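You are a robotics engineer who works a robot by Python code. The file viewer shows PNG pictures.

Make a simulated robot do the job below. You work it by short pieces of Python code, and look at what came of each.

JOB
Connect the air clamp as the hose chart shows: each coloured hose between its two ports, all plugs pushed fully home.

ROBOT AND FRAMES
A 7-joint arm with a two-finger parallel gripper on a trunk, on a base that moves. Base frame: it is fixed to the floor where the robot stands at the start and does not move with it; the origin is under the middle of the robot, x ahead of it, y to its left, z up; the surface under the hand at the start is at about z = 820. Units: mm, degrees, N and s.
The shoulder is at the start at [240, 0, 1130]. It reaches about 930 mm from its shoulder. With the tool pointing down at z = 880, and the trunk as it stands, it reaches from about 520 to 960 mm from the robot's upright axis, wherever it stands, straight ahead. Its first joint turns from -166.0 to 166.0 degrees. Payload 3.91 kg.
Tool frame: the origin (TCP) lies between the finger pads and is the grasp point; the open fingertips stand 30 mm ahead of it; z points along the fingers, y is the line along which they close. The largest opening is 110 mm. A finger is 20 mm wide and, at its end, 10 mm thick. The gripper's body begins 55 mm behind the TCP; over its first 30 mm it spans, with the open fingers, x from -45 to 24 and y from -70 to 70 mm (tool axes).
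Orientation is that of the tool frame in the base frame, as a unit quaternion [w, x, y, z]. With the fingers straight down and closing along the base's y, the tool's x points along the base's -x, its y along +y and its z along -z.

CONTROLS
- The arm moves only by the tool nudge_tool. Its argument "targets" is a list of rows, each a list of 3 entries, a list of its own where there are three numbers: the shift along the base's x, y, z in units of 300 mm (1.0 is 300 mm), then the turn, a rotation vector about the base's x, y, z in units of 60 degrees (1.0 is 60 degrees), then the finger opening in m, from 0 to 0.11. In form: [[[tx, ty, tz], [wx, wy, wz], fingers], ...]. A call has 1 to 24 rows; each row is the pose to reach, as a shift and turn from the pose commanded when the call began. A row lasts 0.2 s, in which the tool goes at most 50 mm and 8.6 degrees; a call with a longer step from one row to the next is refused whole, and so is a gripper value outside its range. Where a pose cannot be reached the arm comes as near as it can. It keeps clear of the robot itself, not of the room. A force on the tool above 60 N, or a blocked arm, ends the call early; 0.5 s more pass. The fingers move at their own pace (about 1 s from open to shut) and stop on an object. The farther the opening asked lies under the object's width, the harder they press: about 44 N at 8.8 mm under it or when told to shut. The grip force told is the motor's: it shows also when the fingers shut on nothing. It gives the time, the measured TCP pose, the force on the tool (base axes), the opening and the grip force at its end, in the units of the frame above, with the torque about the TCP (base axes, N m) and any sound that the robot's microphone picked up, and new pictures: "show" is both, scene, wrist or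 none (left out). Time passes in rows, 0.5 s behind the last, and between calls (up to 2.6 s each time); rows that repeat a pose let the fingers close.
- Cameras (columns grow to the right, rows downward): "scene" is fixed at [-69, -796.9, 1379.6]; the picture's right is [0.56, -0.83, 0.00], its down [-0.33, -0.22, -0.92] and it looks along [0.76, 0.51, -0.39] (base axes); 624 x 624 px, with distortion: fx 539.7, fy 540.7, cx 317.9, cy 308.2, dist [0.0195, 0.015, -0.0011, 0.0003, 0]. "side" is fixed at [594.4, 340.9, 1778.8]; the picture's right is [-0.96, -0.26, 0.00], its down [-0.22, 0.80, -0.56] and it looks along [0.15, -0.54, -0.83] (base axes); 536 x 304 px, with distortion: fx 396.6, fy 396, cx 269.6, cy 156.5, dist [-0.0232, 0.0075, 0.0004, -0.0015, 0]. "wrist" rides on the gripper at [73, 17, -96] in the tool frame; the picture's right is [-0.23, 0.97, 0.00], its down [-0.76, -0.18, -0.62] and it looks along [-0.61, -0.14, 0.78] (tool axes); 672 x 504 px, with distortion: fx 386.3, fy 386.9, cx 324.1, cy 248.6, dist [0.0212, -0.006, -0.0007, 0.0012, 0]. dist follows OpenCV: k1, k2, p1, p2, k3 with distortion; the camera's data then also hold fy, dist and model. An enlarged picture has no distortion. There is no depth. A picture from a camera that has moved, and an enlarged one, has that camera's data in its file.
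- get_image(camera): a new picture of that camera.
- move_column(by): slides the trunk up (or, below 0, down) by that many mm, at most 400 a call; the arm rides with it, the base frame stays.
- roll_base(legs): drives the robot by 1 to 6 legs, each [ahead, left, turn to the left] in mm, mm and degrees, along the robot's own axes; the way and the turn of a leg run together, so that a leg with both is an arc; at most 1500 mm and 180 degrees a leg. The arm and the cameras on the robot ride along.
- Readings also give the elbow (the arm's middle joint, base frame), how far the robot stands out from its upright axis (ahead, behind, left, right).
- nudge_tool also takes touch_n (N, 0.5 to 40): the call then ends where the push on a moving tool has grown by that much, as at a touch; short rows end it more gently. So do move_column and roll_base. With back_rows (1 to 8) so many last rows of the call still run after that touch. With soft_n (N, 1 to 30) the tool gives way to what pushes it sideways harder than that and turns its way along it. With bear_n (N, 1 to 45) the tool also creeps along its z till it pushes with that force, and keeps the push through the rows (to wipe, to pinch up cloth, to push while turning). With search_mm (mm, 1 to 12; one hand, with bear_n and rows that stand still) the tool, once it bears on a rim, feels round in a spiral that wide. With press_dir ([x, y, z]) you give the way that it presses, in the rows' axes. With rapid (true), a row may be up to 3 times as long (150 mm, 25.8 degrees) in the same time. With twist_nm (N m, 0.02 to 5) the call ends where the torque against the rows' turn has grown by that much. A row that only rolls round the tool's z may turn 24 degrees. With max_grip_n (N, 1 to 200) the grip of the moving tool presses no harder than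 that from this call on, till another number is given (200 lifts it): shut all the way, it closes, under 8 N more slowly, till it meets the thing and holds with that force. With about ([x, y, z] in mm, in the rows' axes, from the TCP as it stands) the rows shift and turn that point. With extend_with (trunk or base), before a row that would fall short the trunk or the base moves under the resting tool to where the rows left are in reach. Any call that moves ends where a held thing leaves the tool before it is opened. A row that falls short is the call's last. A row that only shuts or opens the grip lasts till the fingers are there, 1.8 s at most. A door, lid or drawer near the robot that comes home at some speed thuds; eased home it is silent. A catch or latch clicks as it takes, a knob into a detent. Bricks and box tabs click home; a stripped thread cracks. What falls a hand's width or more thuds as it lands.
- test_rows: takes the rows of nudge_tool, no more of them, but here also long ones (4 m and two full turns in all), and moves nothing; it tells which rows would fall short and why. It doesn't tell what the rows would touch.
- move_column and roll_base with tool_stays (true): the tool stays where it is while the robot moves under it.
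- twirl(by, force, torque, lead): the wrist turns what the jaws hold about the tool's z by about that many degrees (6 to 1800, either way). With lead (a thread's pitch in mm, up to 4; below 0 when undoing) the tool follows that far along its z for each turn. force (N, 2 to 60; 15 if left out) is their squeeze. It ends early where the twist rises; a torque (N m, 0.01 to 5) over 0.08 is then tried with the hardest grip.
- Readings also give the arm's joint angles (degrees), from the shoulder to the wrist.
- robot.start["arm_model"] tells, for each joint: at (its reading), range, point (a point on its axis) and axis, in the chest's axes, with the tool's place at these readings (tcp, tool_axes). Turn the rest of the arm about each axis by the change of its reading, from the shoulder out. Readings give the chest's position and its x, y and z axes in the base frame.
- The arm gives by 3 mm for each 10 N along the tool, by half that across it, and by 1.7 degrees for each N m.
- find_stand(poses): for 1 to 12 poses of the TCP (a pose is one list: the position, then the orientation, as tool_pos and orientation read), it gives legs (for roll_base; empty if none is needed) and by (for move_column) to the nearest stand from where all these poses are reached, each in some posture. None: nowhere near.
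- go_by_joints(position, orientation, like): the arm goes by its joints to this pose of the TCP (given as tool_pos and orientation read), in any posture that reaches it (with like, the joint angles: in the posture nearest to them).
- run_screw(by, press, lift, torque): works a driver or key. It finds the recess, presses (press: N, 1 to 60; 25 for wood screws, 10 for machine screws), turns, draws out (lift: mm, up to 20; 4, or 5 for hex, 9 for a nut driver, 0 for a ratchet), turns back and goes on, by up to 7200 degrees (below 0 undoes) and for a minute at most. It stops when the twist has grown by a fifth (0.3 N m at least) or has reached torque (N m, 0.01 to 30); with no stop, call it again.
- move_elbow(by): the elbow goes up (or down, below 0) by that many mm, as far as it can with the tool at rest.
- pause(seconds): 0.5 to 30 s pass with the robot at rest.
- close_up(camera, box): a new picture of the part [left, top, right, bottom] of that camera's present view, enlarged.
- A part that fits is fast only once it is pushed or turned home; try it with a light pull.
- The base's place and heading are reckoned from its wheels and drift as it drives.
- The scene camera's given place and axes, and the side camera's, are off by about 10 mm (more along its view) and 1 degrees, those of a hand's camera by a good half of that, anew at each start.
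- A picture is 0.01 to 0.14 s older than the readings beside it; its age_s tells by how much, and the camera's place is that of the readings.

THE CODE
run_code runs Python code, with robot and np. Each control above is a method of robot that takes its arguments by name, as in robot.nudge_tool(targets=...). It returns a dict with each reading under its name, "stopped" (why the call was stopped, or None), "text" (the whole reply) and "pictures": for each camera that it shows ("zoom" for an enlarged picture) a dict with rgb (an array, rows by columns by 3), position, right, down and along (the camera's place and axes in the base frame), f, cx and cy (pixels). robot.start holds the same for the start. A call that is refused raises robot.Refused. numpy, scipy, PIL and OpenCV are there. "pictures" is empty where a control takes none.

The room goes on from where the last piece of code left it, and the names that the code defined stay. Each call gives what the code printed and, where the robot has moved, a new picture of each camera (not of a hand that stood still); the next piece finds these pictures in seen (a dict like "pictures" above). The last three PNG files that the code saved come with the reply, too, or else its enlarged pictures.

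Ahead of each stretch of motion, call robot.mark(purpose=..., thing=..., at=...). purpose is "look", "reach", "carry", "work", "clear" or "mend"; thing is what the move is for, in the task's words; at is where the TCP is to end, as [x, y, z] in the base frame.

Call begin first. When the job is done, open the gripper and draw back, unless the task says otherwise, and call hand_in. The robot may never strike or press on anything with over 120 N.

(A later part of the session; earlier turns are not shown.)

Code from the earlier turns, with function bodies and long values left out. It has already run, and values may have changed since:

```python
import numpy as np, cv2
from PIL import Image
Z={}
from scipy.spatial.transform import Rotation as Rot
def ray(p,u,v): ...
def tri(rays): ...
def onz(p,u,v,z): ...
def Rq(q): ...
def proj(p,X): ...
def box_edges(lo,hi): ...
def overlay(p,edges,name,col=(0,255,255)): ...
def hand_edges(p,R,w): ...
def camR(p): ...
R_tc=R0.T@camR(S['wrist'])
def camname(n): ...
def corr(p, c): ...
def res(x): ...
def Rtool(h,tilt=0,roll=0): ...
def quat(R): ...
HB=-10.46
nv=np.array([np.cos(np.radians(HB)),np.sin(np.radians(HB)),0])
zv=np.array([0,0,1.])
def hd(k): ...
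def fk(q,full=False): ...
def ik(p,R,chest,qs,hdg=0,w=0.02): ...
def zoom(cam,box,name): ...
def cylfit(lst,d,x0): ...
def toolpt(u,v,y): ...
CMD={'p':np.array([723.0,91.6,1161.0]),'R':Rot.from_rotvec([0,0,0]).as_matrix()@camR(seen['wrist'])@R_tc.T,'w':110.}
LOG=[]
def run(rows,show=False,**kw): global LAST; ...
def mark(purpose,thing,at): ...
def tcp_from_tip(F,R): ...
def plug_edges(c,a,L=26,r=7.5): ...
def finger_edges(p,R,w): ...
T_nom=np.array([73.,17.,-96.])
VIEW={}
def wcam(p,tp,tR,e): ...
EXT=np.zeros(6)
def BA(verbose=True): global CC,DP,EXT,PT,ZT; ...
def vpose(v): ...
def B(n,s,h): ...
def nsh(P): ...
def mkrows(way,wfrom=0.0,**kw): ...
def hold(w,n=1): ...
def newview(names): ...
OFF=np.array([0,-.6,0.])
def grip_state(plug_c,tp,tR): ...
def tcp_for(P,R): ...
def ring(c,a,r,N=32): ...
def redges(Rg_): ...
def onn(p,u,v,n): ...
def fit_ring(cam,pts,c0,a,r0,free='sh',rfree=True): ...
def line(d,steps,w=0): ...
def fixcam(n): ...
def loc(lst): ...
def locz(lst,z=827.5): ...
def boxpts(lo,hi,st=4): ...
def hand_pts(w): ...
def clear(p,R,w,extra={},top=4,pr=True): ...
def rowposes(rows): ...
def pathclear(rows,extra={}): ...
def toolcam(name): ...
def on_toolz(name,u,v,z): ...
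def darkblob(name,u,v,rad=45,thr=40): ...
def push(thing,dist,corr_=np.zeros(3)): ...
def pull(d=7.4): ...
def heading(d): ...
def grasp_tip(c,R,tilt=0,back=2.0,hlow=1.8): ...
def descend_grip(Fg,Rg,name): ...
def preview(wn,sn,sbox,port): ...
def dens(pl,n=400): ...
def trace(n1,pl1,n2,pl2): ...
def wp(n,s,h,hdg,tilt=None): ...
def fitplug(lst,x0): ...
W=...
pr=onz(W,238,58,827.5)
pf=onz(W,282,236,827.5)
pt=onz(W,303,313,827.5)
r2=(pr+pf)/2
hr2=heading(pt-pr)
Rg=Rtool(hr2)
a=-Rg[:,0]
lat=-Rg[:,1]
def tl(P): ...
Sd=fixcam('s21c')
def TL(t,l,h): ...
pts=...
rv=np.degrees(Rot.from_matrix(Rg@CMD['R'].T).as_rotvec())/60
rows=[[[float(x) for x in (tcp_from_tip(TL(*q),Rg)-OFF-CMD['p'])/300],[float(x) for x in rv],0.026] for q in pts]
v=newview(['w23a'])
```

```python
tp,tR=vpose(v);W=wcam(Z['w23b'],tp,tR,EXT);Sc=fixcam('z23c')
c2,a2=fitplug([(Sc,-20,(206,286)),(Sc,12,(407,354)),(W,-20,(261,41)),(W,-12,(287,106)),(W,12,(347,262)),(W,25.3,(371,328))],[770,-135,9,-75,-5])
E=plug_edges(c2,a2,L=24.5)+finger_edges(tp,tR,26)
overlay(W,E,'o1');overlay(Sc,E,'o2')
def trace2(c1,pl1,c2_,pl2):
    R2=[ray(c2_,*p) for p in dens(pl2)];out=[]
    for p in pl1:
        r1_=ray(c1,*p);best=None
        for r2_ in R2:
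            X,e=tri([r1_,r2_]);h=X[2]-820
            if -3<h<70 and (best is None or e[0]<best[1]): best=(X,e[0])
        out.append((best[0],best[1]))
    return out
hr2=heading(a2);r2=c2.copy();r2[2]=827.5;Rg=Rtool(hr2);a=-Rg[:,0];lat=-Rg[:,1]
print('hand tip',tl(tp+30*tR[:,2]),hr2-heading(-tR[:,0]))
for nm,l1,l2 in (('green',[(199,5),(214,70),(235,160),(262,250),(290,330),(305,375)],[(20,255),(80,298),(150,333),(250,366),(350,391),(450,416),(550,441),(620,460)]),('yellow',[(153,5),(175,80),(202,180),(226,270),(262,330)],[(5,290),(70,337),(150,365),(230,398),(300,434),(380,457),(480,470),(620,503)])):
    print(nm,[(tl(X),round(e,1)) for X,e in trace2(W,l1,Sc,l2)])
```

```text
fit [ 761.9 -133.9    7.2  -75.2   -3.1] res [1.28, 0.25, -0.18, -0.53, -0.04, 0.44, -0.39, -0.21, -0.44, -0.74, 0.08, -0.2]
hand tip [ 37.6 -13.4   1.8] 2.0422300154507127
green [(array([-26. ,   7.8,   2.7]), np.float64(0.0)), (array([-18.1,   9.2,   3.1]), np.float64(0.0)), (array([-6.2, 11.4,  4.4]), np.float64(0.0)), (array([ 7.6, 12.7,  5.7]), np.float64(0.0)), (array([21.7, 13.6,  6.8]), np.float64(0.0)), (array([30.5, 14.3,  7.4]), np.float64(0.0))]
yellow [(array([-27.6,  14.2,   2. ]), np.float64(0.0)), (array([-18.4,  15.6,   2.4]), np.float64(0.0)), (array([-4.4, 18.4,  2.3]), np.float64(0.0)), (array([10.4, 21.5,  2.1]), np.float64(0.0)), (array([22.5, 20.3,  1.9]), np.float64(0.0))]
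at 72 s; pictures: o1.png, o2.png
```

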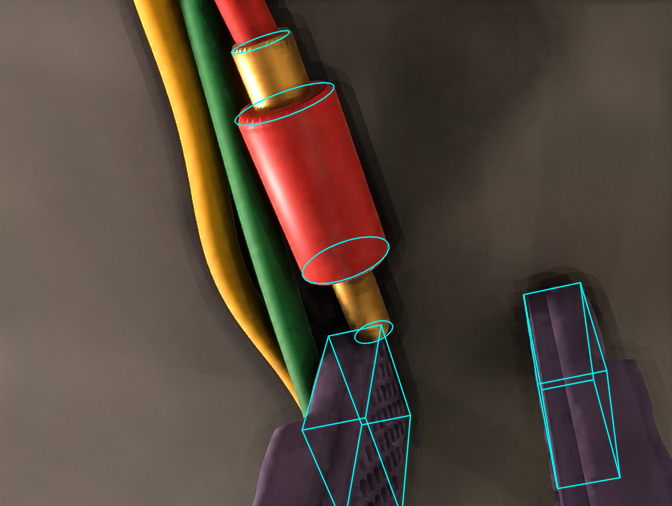

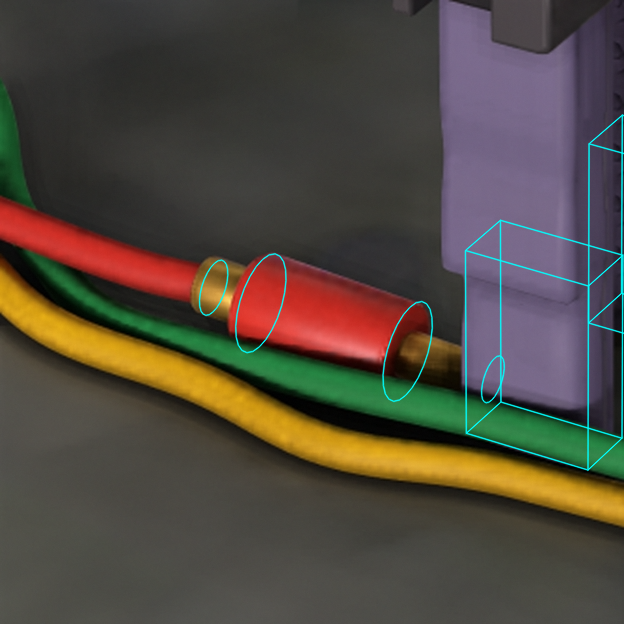

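```python
mark('mend','red hose, right plug',tcp_from_tip(TL(-2,0,1.8),Rg))
def tlrows(pts,R,w):
    rv=np.degrees(Rot.from_matrix(R@CMD['R'].T).as_rotvec())/60
    return [[[float(x) for x in (tcp_from_tip(TL(*q),R)-OFF-CMD['p'])/300],[float(x) for x in rv],w/1000] for q in pts]
r=run(tlrows([(41,-13.4,1.8),(43,-11,1.8),(43,-6.5,1.8),(42.5,-2,1.8),(41.5,0,1.8)],Rg,26),touch_n=5)
zoom('wrist',[120,0,400,260],'w24b');v=newview(['w24b'])
overlay(wcam(Z['w24b'],*vpose(v),EXT),plug_edges(c2,a2,L=24.5),'o1')
```

```text
t 73.6 stop None pos [ 727.1 -310.7  852.6] err [-1.   0.1  0.8] [-0.2 -0.  -0. ] F [0.8, -0.3, 1.0] T [-0.01, -0.02, 0.02] w 26.0 0.1 q [-28.8, 94.7, 103.7, 118.2, -87.7, -75.5, -3.6]
    ["joints allow a turn about the tool's z of: [170.0, -170.0]"]
at 74 s; pictures: scene, wrist, side, w24b.png, o1.png
```

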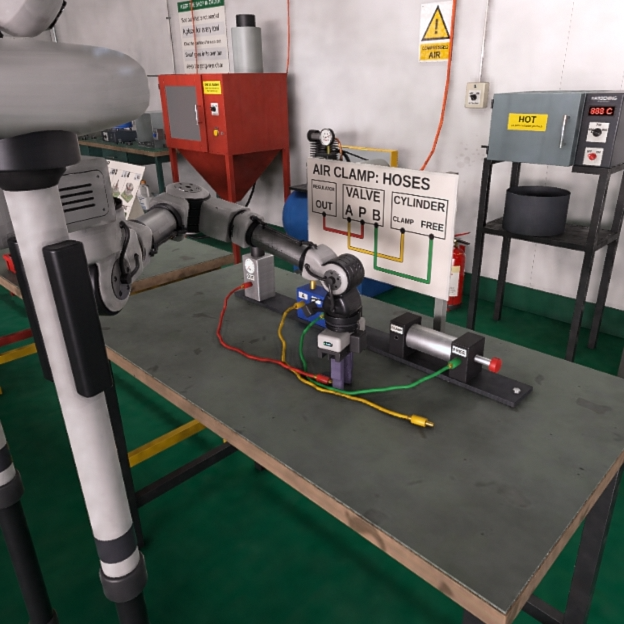

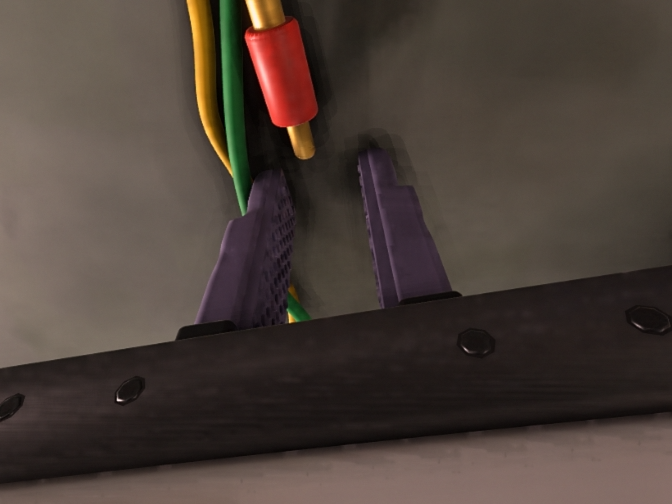

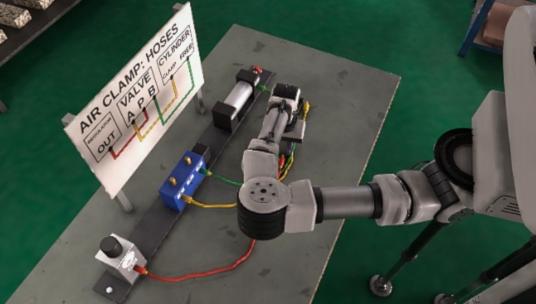

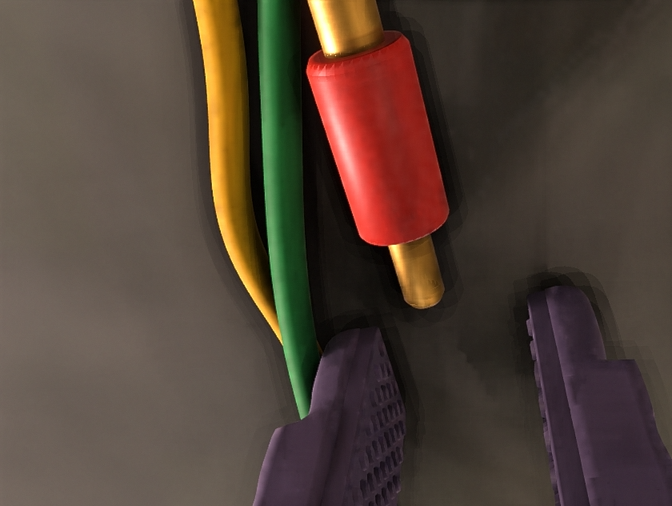

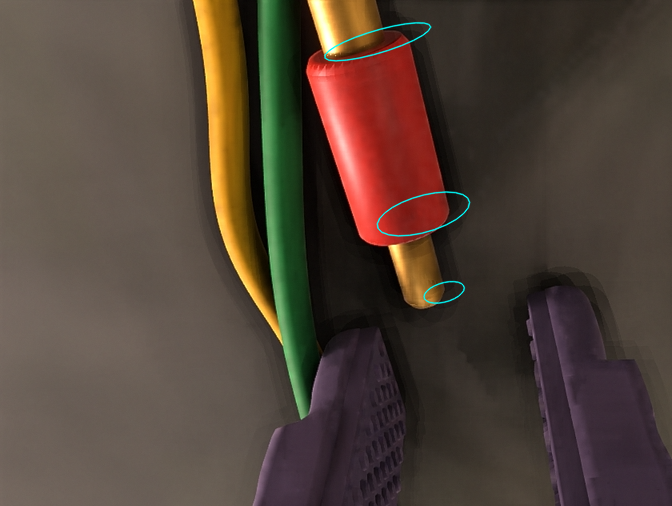

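```python
W=wcam(Z['w24b'],*vpose(v),EXT)
pr=onz(W,357,53,828.3);pf=onz(W,403,224,827.5);pt=onz(W,424,295,827)
print(tl(pr),tl(pf),tl(pt))
r=run(tlrows([(39,3,1.8),(35,4.5,1.8),(30,5,1.8),(25,5,1.8),(20,5,1.8),(17,5,1.8)],Rg,26),touch_n=5)
zoom('wrist',[200,40,420,260],'w25b');v=newview(['w25b'])
zoom('scene',[300,360,345,395],'z25c')
```

```text
[-11.5   3.    8.3] [12.9  3.3  7.5] [25.5  3.2  7. ]
t 75.2 stop None pos [ 720.8 -287.3  852.8] err [-0.5 -0.5  1. ] [-0.2 -0.   0.1] F [1.0, -2.4, 0.3] T [-0.04, -0.04, 0.08] w 25.9 0.1 q [-32.7, 95.5, 104.4, 121.5, -87.1, -74.5, -3.0]
    ["joints allow a turn about the tool's z of: [170.0, -170.0]"]
at 75 s; pictures: scene, wrist, side, w25b.png, z25c.png
```

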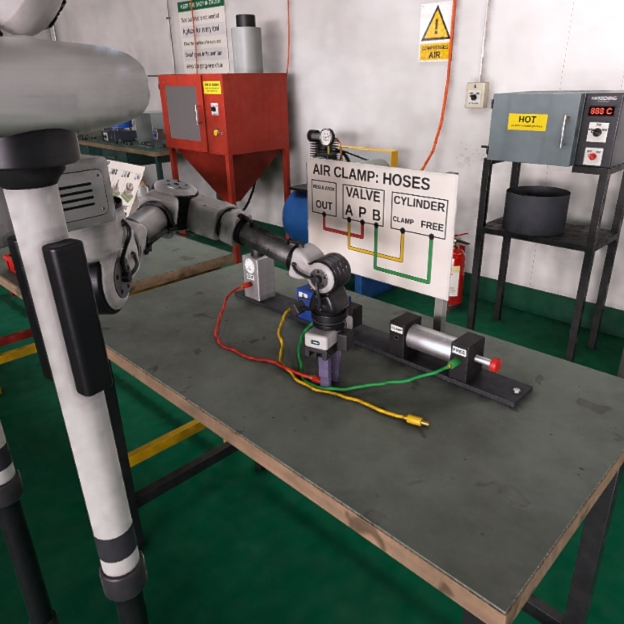

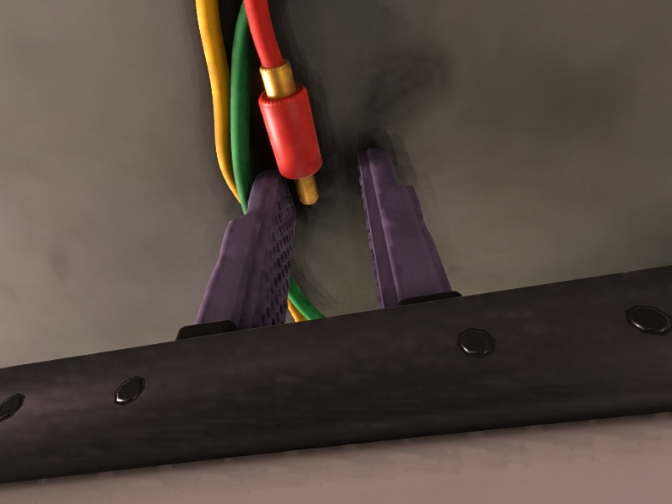

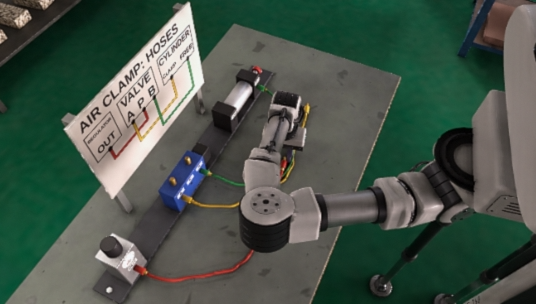

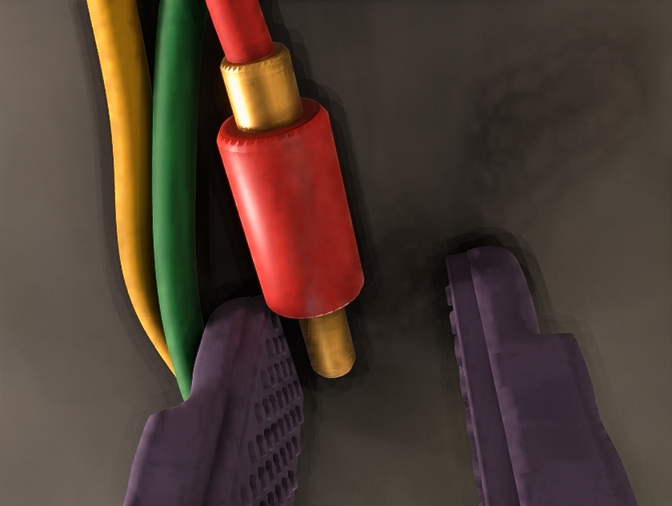

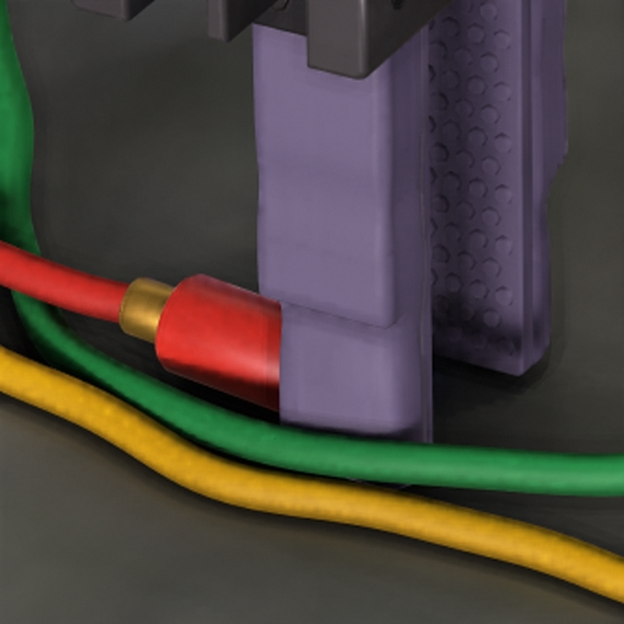

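```python
tp,tR=vpose(v);W=wcam(Z['w25b'],tp,tR,EXT);Sc=fixcam('z25c')
c2,a2=fitplug([(Sc,-20,(134,305)),(W,-20,(255,57)),(W,-12,(274,127)),(W,12,(316,290)),(W,25.3,(334,362))],[755,-133,8,-75,-3])
print(tl(c2),heading(a2)-hr2,'in tool',tR.T@(c2-tp))
print(tl(onz(W,274,127,828.3)),tl(onz(W,316,290,827.5)),tl(onz(W,334,362,827)))
E=plug_edges(c2,a2,L=24.5)+finger_edges(tp,tR,26)
overlay(W,E,'o1')
zoom('scene',[280,330,470,440],'z25d')
r=robot.pause(seconds=0.5) if False else None
```

```text
fit [ 750.1 -129.8    8.   -76.6   -1.8] res [0.84, -0.14, -0.17, 0.13, -0.41, -0.55, -0.14, -0.27, 0.17, 0.25]
[-7.  10.4  8. ] -1.4283637726080514 in tool [24.  -5.4 23.7]
[-18.4   9.9   8.3] [ 5.4 10.7  7.5] [18.1 11.2  7. ]
at 75 s; pictures: o1.png, z25d.png
```

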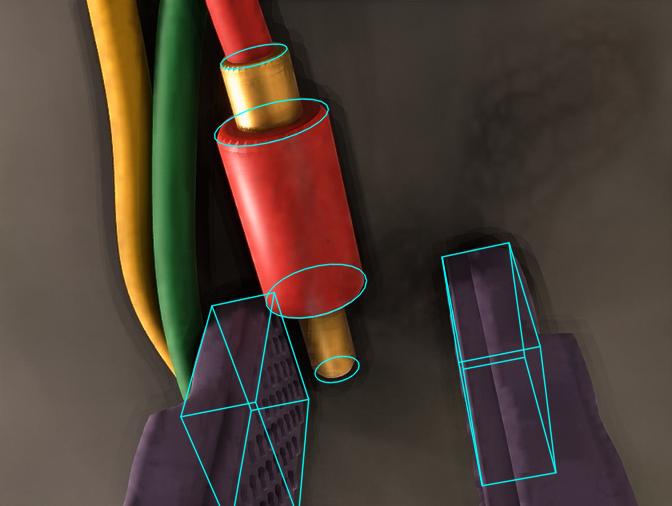

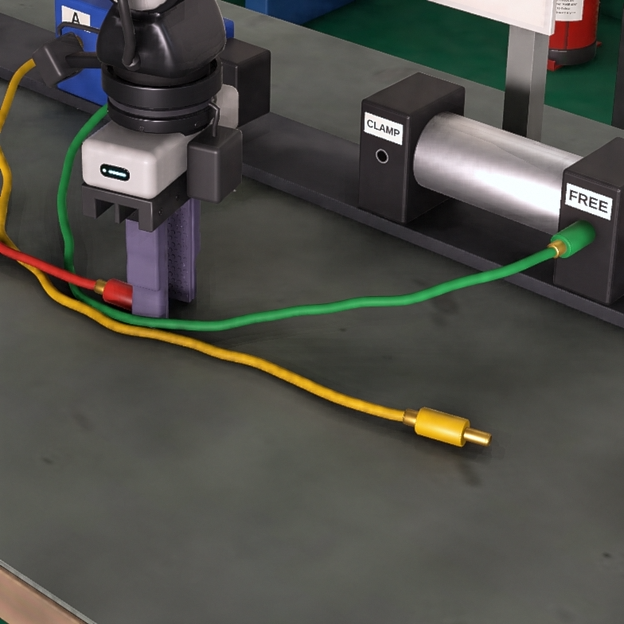

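```python
mark('mend','red hose, right plug: lift it clear of the other hoses',tcp_from_tip(B(676,-156,1.8),Rg))
r=run(tlrows([(17.8,5,1.8)],Rg,0)+tlrows([(17.8,5,1.8)],Rg,0)*4)
zoom('wrist',[200,40,420,260],'w26b');v=newview(['w26b'])
zoom('scene',[300,360,345,395],'z26c')
```

```text
t 76.8 stop None pos [ 720.  -287.3  851.7] err [-1.3  0.3 -0.1] [-0.2 -0.   0.1] F [0.5, -0.2, 1.0] T [0.01, 0.0, 0.0] w 5.8 43.8 q [-32.6, 95.4, 104.4, 121.5, -87.0, -74.6, -3.2]
    ['mean force: [0.46, -1.09, 0.02]', "joints allow a turn about the tool's z of: [170.0, -170.0]"]
at 77 s; pictures: scene, wrist, side, w26b.png, z26c.png
```

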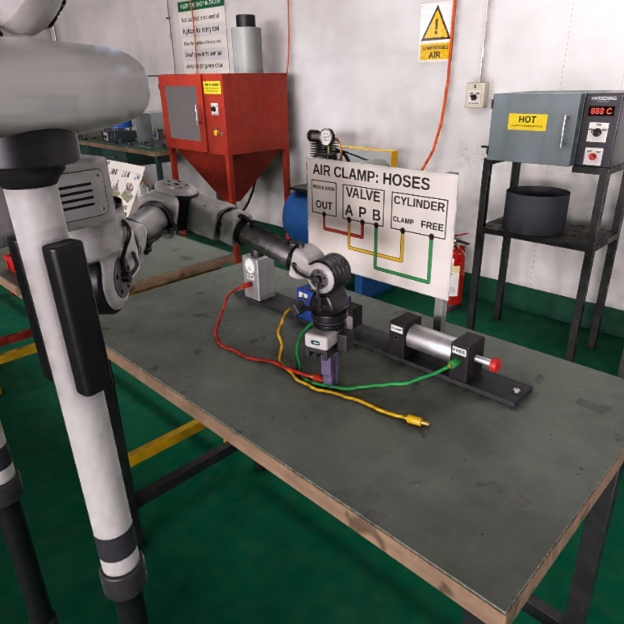

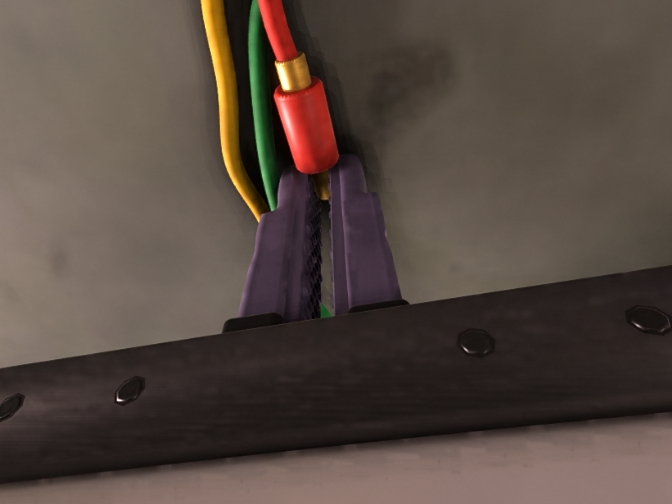

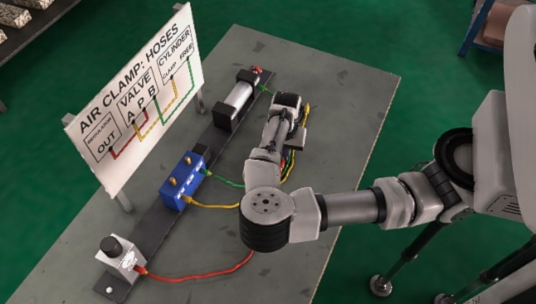

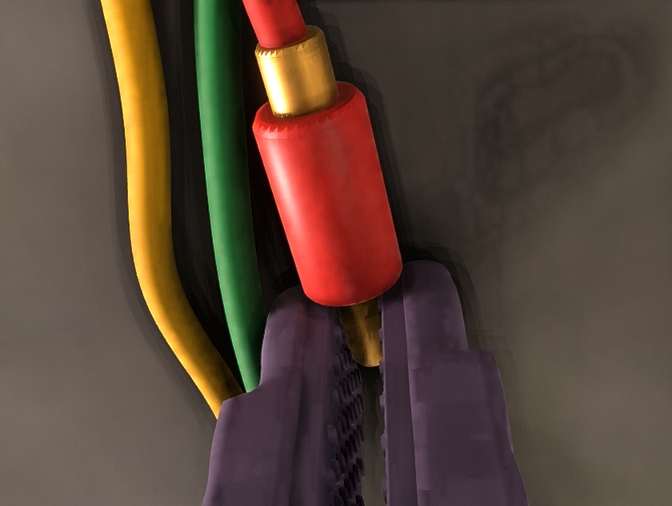

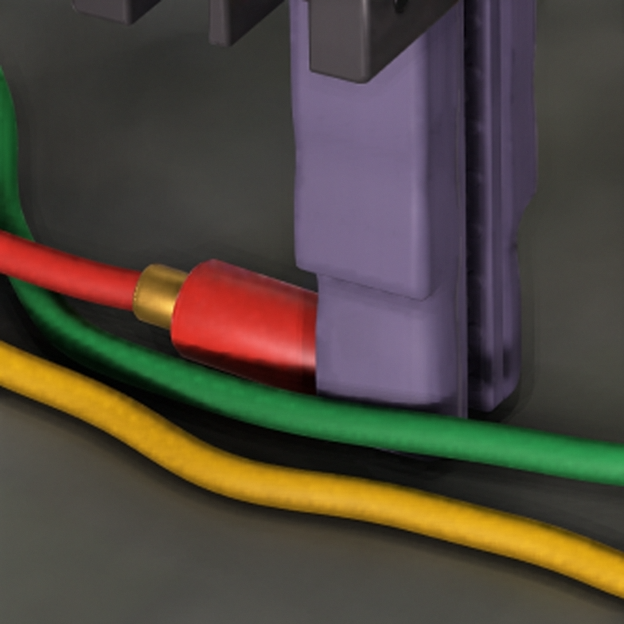

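```python
F0=CMD['p']+OFF+30*CMD['R'][:,2];print(nsh(F0))
Rn=Rtool(HB-87);Rm=Rtool(HB-81)
way=[(tcp_from_tip(F0+7*nv+22*zv,Rg)-OFF,Rg,0),(tcp_from_tip(F0+0*nv+46*zv,Rg)-OFF,Rg,0),(tcp_from_tip(B(705,-153,44),Rm)-OFF,Rm,0),(tcp_from_tip(B(680,-153,15),Rn)-OFF,Rn,0),(tcp_from_tip(B(679,-153,2.2),Rn)-OFF,Rn,0)]
rows=mkrows(way,vmax=17)
t=robot.test_rows(targets=rows)['text'];print(len(rows),t)
if t.startswith('every'):
    r=run(rows)
    zoom('wrist',[200,40,420,260],'w27b');v=newview(['w27b'])
    zoom('scene',[250,350,340,430],'z27c')
```

```text
[ 761.7 -152.4    1.8]
11 every row is in reach
t 80.5 stop stopped in row 11: the force on the tool passed its limit at 61 N (the readings are from after the stop); the commanded pose is now the measured one pos [ 672.6 -286.9  869.3] err [ 32.7 -13.8  17.1] [-2.6 -5.6  1.6] F [15.7, -7.7, 2.8] T [-0.21, -0.47, 0.17] w 5.7 43.5 q [-35.0, 98.3, 102.6, 134.0, -81.1, -73.6, -4.3]
    ["joints allow a turn about the tool's z of: [170.0, -170.0]", 'stops so far: 1, the hardest at 61 N', 'stopped in row 11: the force on the tool passed its limit at 61 N (the readings are from after the stop); the commanded pose is now the measured one']
at 80 s; hardest force stop 61 N; pictures: scene, wrist, side, w27b.png, z27c.png
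```

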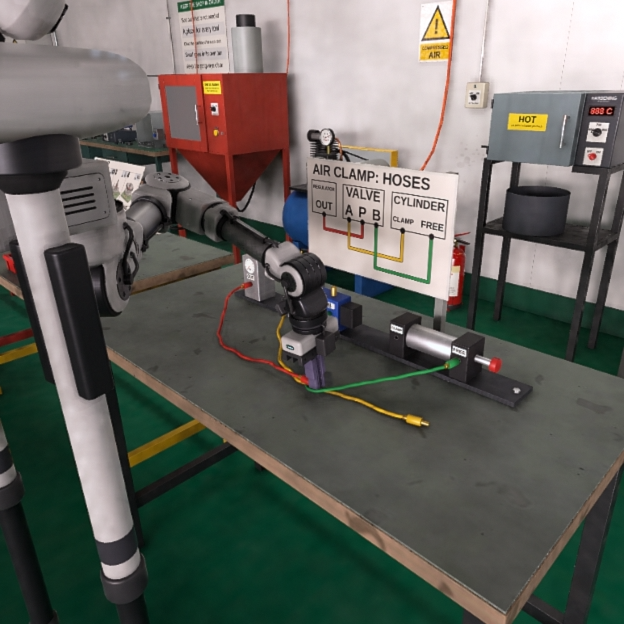

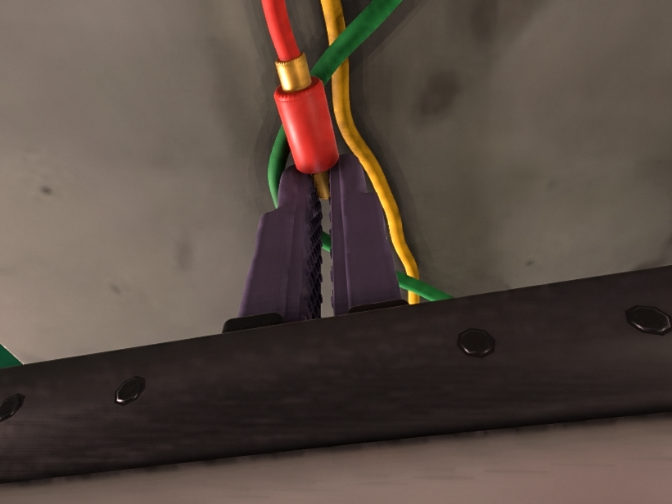

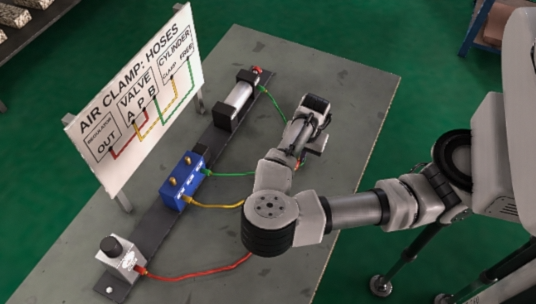

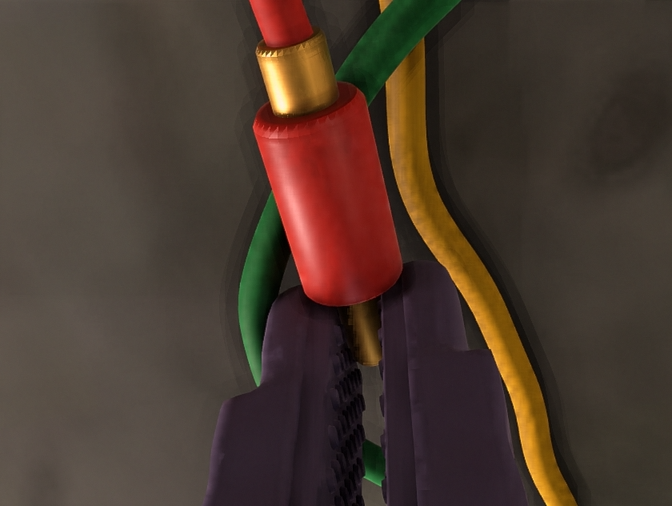

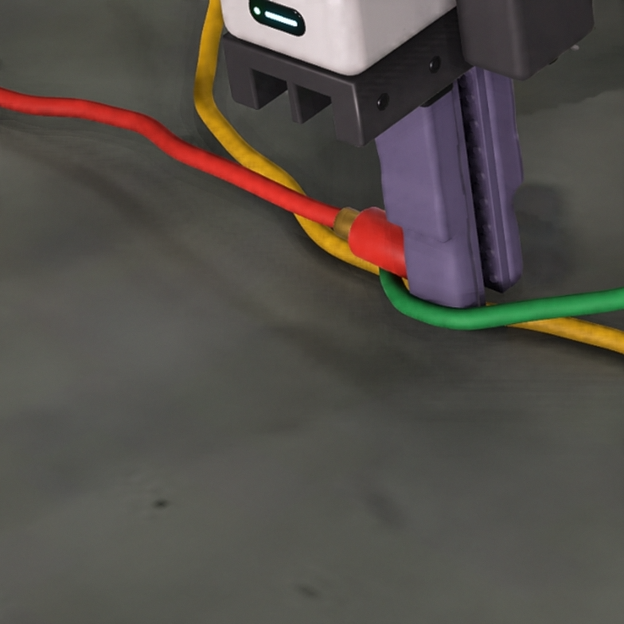

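```python
print(r['text'])
zoom('scene',[430,340,480,390],'z28a');zoom('side',[180,150,240,200],'s28a');zoom('side',[235,65,295,115],'s28b')
im=np.hstack([Z['z7a']['rgb'],Z['z28a']['rgb']]);Image.fromarray(im).save('o1.png')
```

```text
t: 80.5
tool_pos: [672.6, -286.9, 869.3]
orientation: [0.049, 0.741, 0.669, 0.022]
force: [15.7, -7.7, 2.8]
torque: [-0.21, -0.47, 0.17]
width: 5.7
gripper_force: 43.5
joint angles: [-35.0, 98.3, 102.6, 134.0, -81.1, -73.6, -4.3]
elbow: [666.3, 73.4, 1168.0]
joints allow a turn about the tool's z of: [170.0, -170.0]
trunk travel left (down, up): [-638.0, 44.0]
robot x, y, heading: [110.0, -107.4, -0.0]
stands out: [617.0, 340.0, 340.0, 340.0]
chest position: [256.9, -104.9, 1123.2]
chest axes: [[1.0, -0.0012, -0.0008], [0.0012, 1.0, 0.0004], [0.0008, -0.0004, 1.0]]
stops so far: 1, the hardest at 61 N
stopped in row 11: the force on the tool passed its limit at 61 N (the readings are from after the stop); the commanded pose is now the measured one
at 80 s; pictures: s28a.png, s28b.png, o1.png
```

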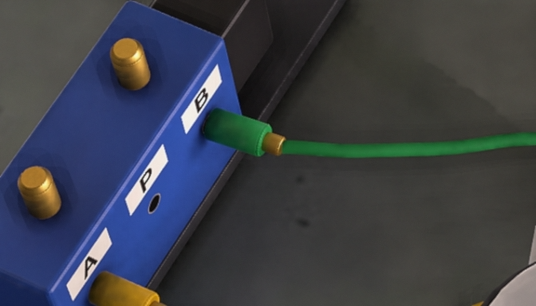

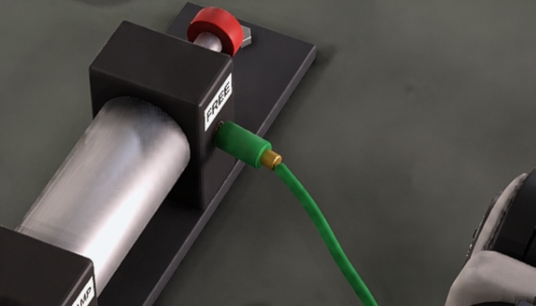

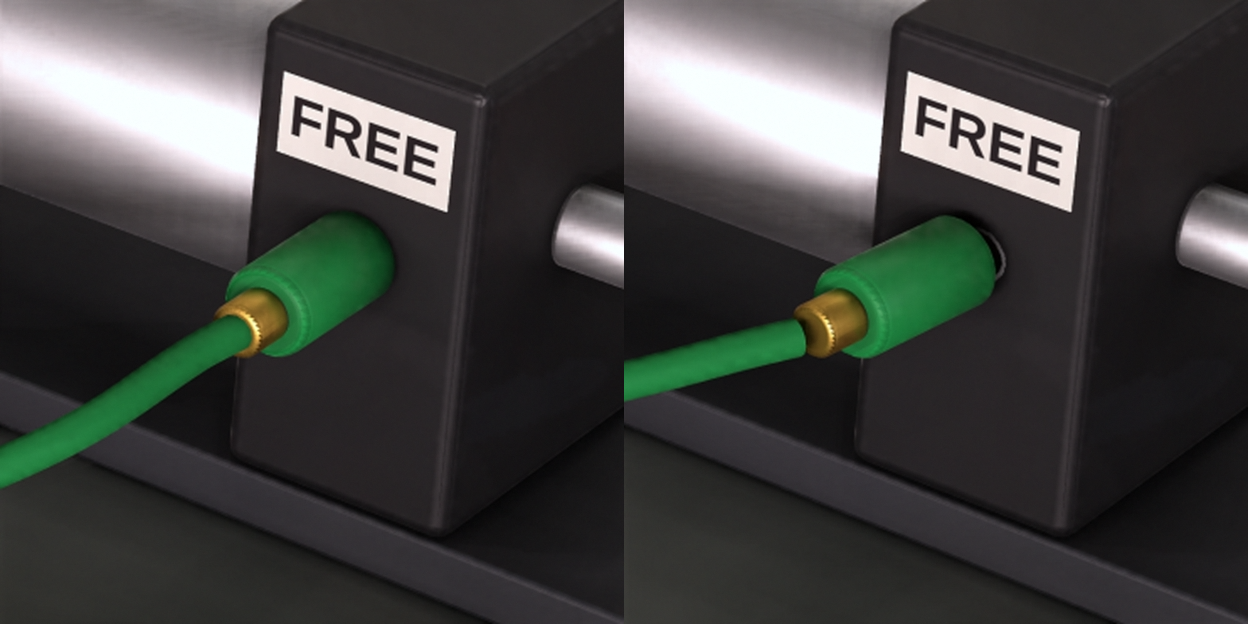

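```python
print(nsh(CMD['p']+30*CMD['R'][:,2]))
mark('mend','green hose: ease it off the finger',tcp_from_tip(B(800,-150,34),Rg))
way=[(tcp_from_tip(B(750,-156,22),Rg),Rg,0),(tcp_from_tip(B(800,-150,34),Rg),Rg,0)]
rows=mkrows(way,vmax=14)
r=run(rows)
zoom('scene',[430,340,480,390],'z29a');zoom('side',[180,150,240,200],'s29a');zoom('scene',[280,330,380,410],'z29c')
im=np.hstack([Z['z7a']['rgb'],Z['z29a']['rgb']]);Image.fromarray(im).save('o1.png')
```

```text
[ 716.6 -160.8   19.5]
t 82.4 stop None pos [ 755.6 -291.2  882.7] err [-3.9  1.5 -1.3] [ 0.3  1.3 -0.2] F [-0.8, 0.7, -0.8] T [-0.04, 0.0, -0.01] w 5.8 43.9 q [-31.5, 97.5, 100.1, 114.9, -93.9, -78.2, 3.7]
    ["joints allow a turn about the tool's z of: [160.0, -180.0]", 'stops so far: 1, the hardest at 61 N']
at 82 s; pictures: scene, wrist, side, s29a.png, z29c.png, o1.png
```

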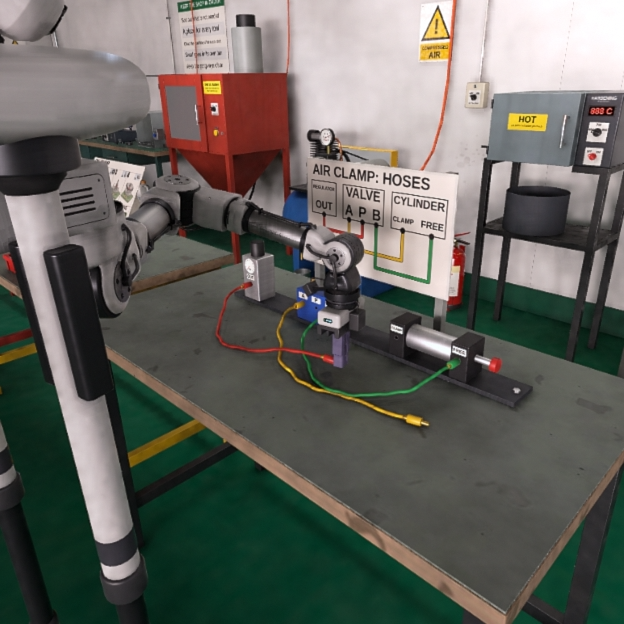

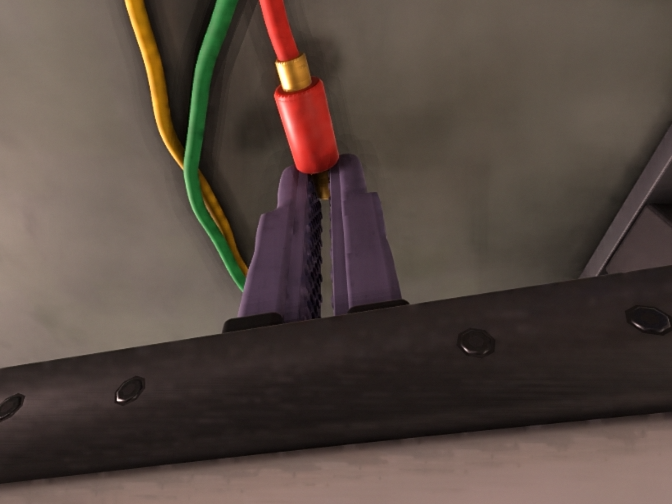

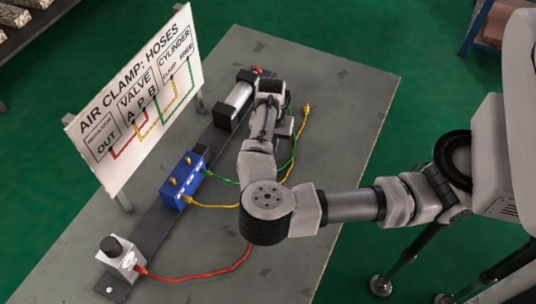

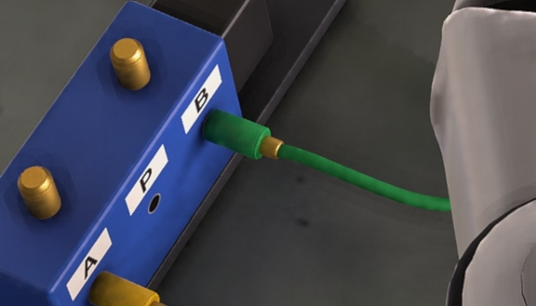

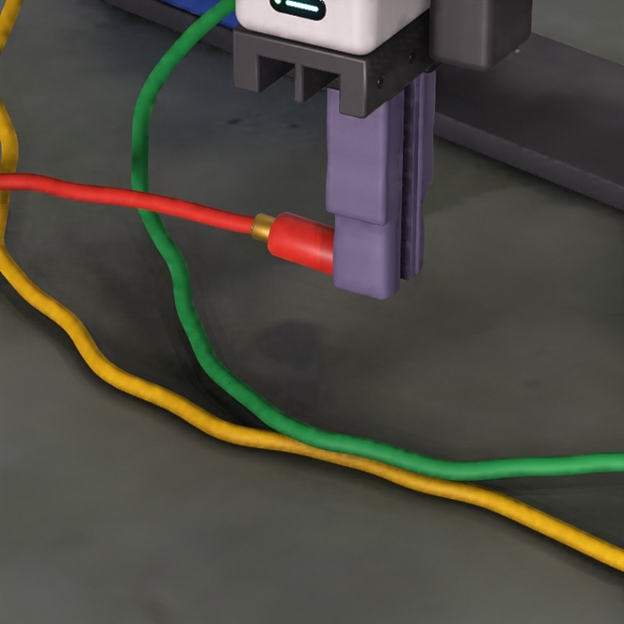

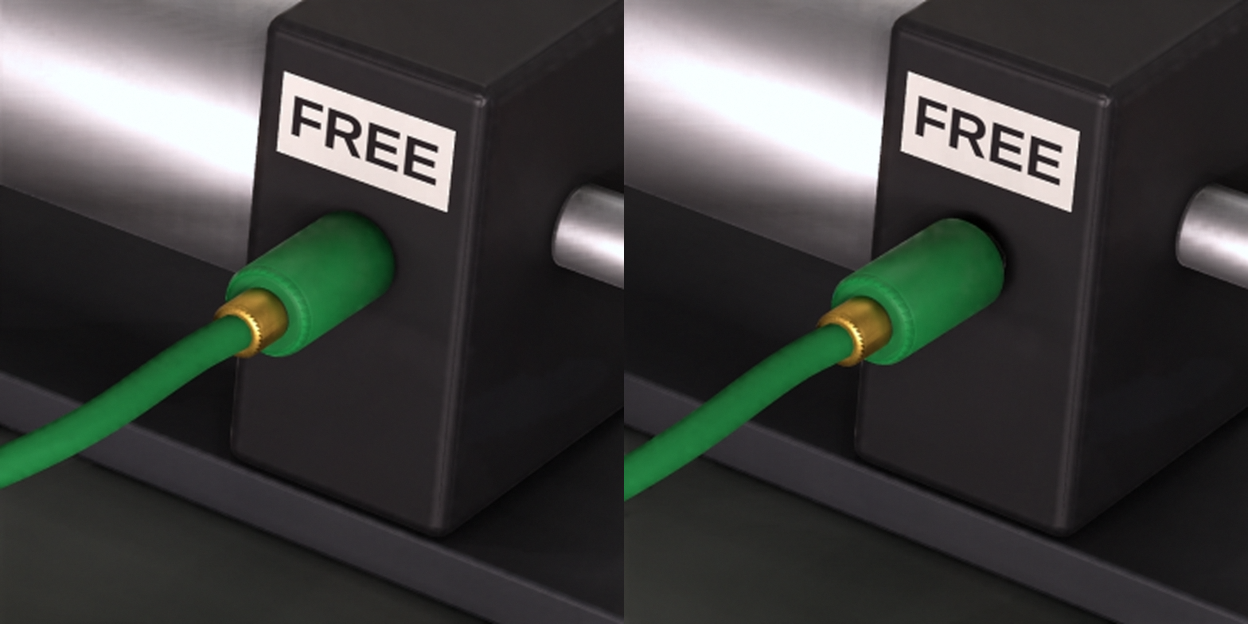

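```python
mR=Rot.from_matrix([Rq(r['orientation']),camR(seen['wrist'])@R_tc.T]).mean().as_matrix()
pc=np.array(seen['wrist']['position'])-mR@T_nom
print(np.array(r['tool_pos']),pc)
CMD['p']=0.7*np.array(r['tool_pos'])+0.3*pc;CMD['R']=mR;OFF=np.zeros(3)
ERR0=len(LOG)
mark('mend','red hose, right plug: set it on free table for a proper grip',tcp_from_tip(B(679,-153,2.2),Rn))
way=[(tcp_from_tip(B(770,-152,50),Rg),Rg,0),(tcp_from_tip(B(702,-153,44),Rm),Rm,0),(tcp_from_tip(B(680,-153,10),Rn),Rn,0)]
rows=mkrows(way,vmax=20)
t=robot.test_rows(targets=rows)['text'];print(len(rows),t)
r=run(rows)
zoom('wrist',[200,40,420,260],'w30b');v=newview(['w30b'])
zoom('scene',[255,365,325,425],'z30c')
overlay(fixcam('z30c'),finger_edges(*vpose(v),6),'o1')
```

```text
[ 755.6 -291.2  882.7] [ 756.2 -293.5  880.7]
9 every row is in reach
t 84.7 stop None pos [ 640.2 -273.3  858.6] err [-0.7  0.6 -1.4] [-0.2  0.1 -0.2] F [0.3, -1.2, 0.3] T [-0.02, -0.04, -0.01] w 5.8 43.9 q [-35.6, 97.8, 104.1, 135.9, -85.4, -74.4, -2.3]
    ["joints allow a turn about the tool's z of: [170.0, -170.0]", 'stops so far: 1, the hardest at 61 N']
at 85 s; pictures: scene, wrist, side, w30b.png, z30c.png, o1.png
```

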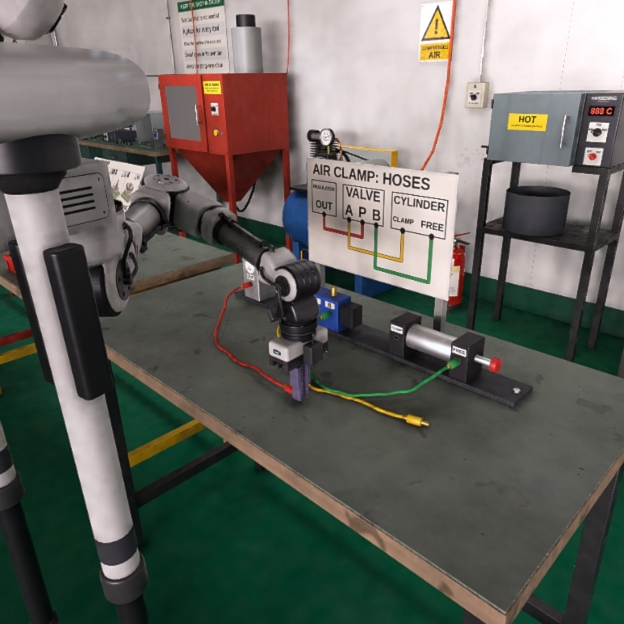

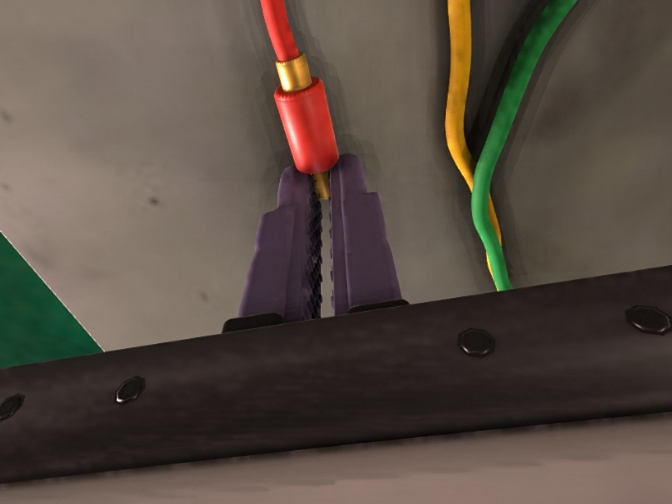

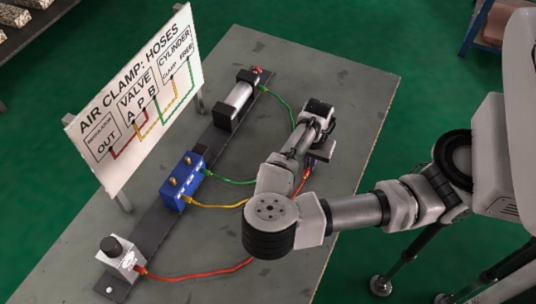

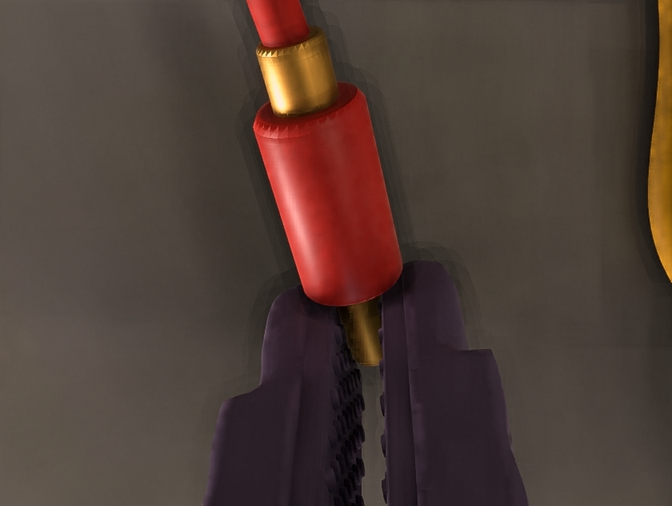

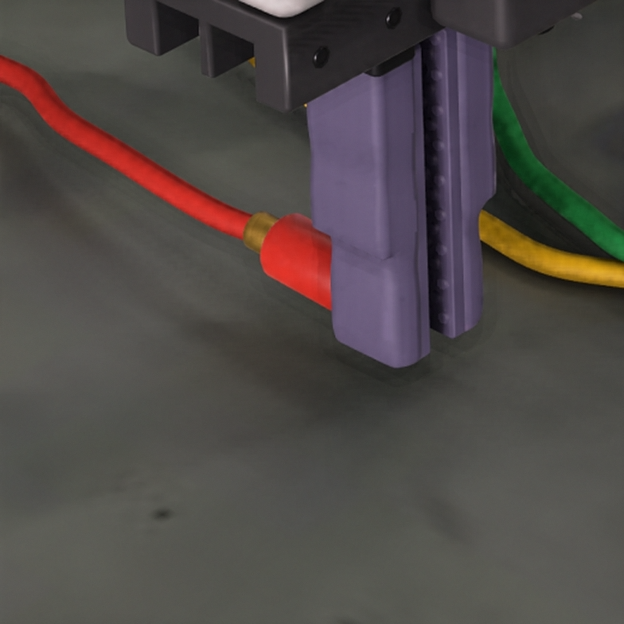

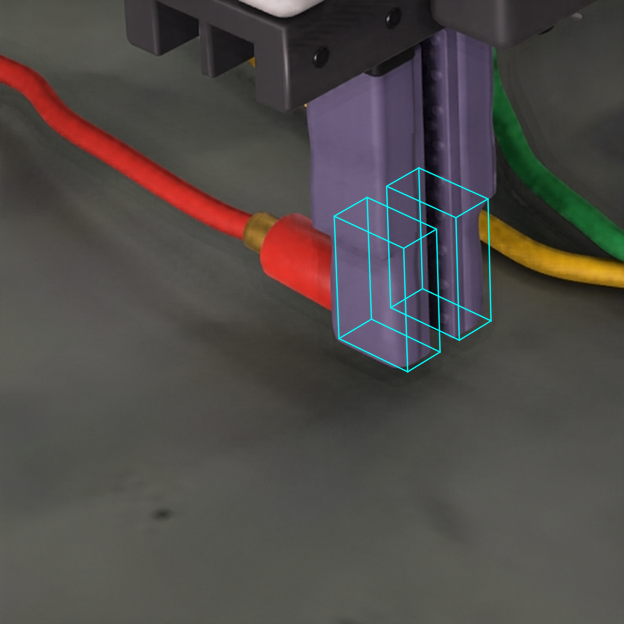

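```python
pb=CMD['p'].copy();Rb_=CMD['R'].copy()
r=run(line(-zv,[3.5,6,7.8]),touch_n=4)
if r['stopped']: CMD['R']=Rb_
r=run(hold(34))
zoom('wrist',[200,40,420,260],'w31b');v=newview(['w31b'])
W=toolcam('w31b')
```

```text
t 85.6 stop None pos [ 639.9 -274.1  852.6] err [-1.  -0.2  0.4] [-0.2  0.2 -0.1] F [0.6, -0.1, -0.8] T [0.0, 0.01, 0.0] w 5.8 44.2 q [-35.2, 97.2, 105.2, 135.7, -84.2, -74.1, -2.7]
    ["joints allow a turn about the tool's z of: [170.0, -170.0]", 'stops so far: 1, the hardest at 61 N']
t 86.4 stop None pos [ 640.  -274.2  852.5] err [-0.9 -0.3  0.3] [-0.2  0.2 -0.1] F [-0.5, -0.1, 0.0] T [0.01, -0.02, -0.02] w 33.7 0.0 q [-35.2, 97.2, 105.2, 135.6, -84.2, -74.1, -2.7]
    ['mean force: [-0.16, 0.09, 0.0]', "joints allow a turn about the tool's z of: [170.0, -170.0]", 'stops so far: 1, the hardest at 61 N']
at 86 s; pictures: scene, wrist, side, w31b.png
```

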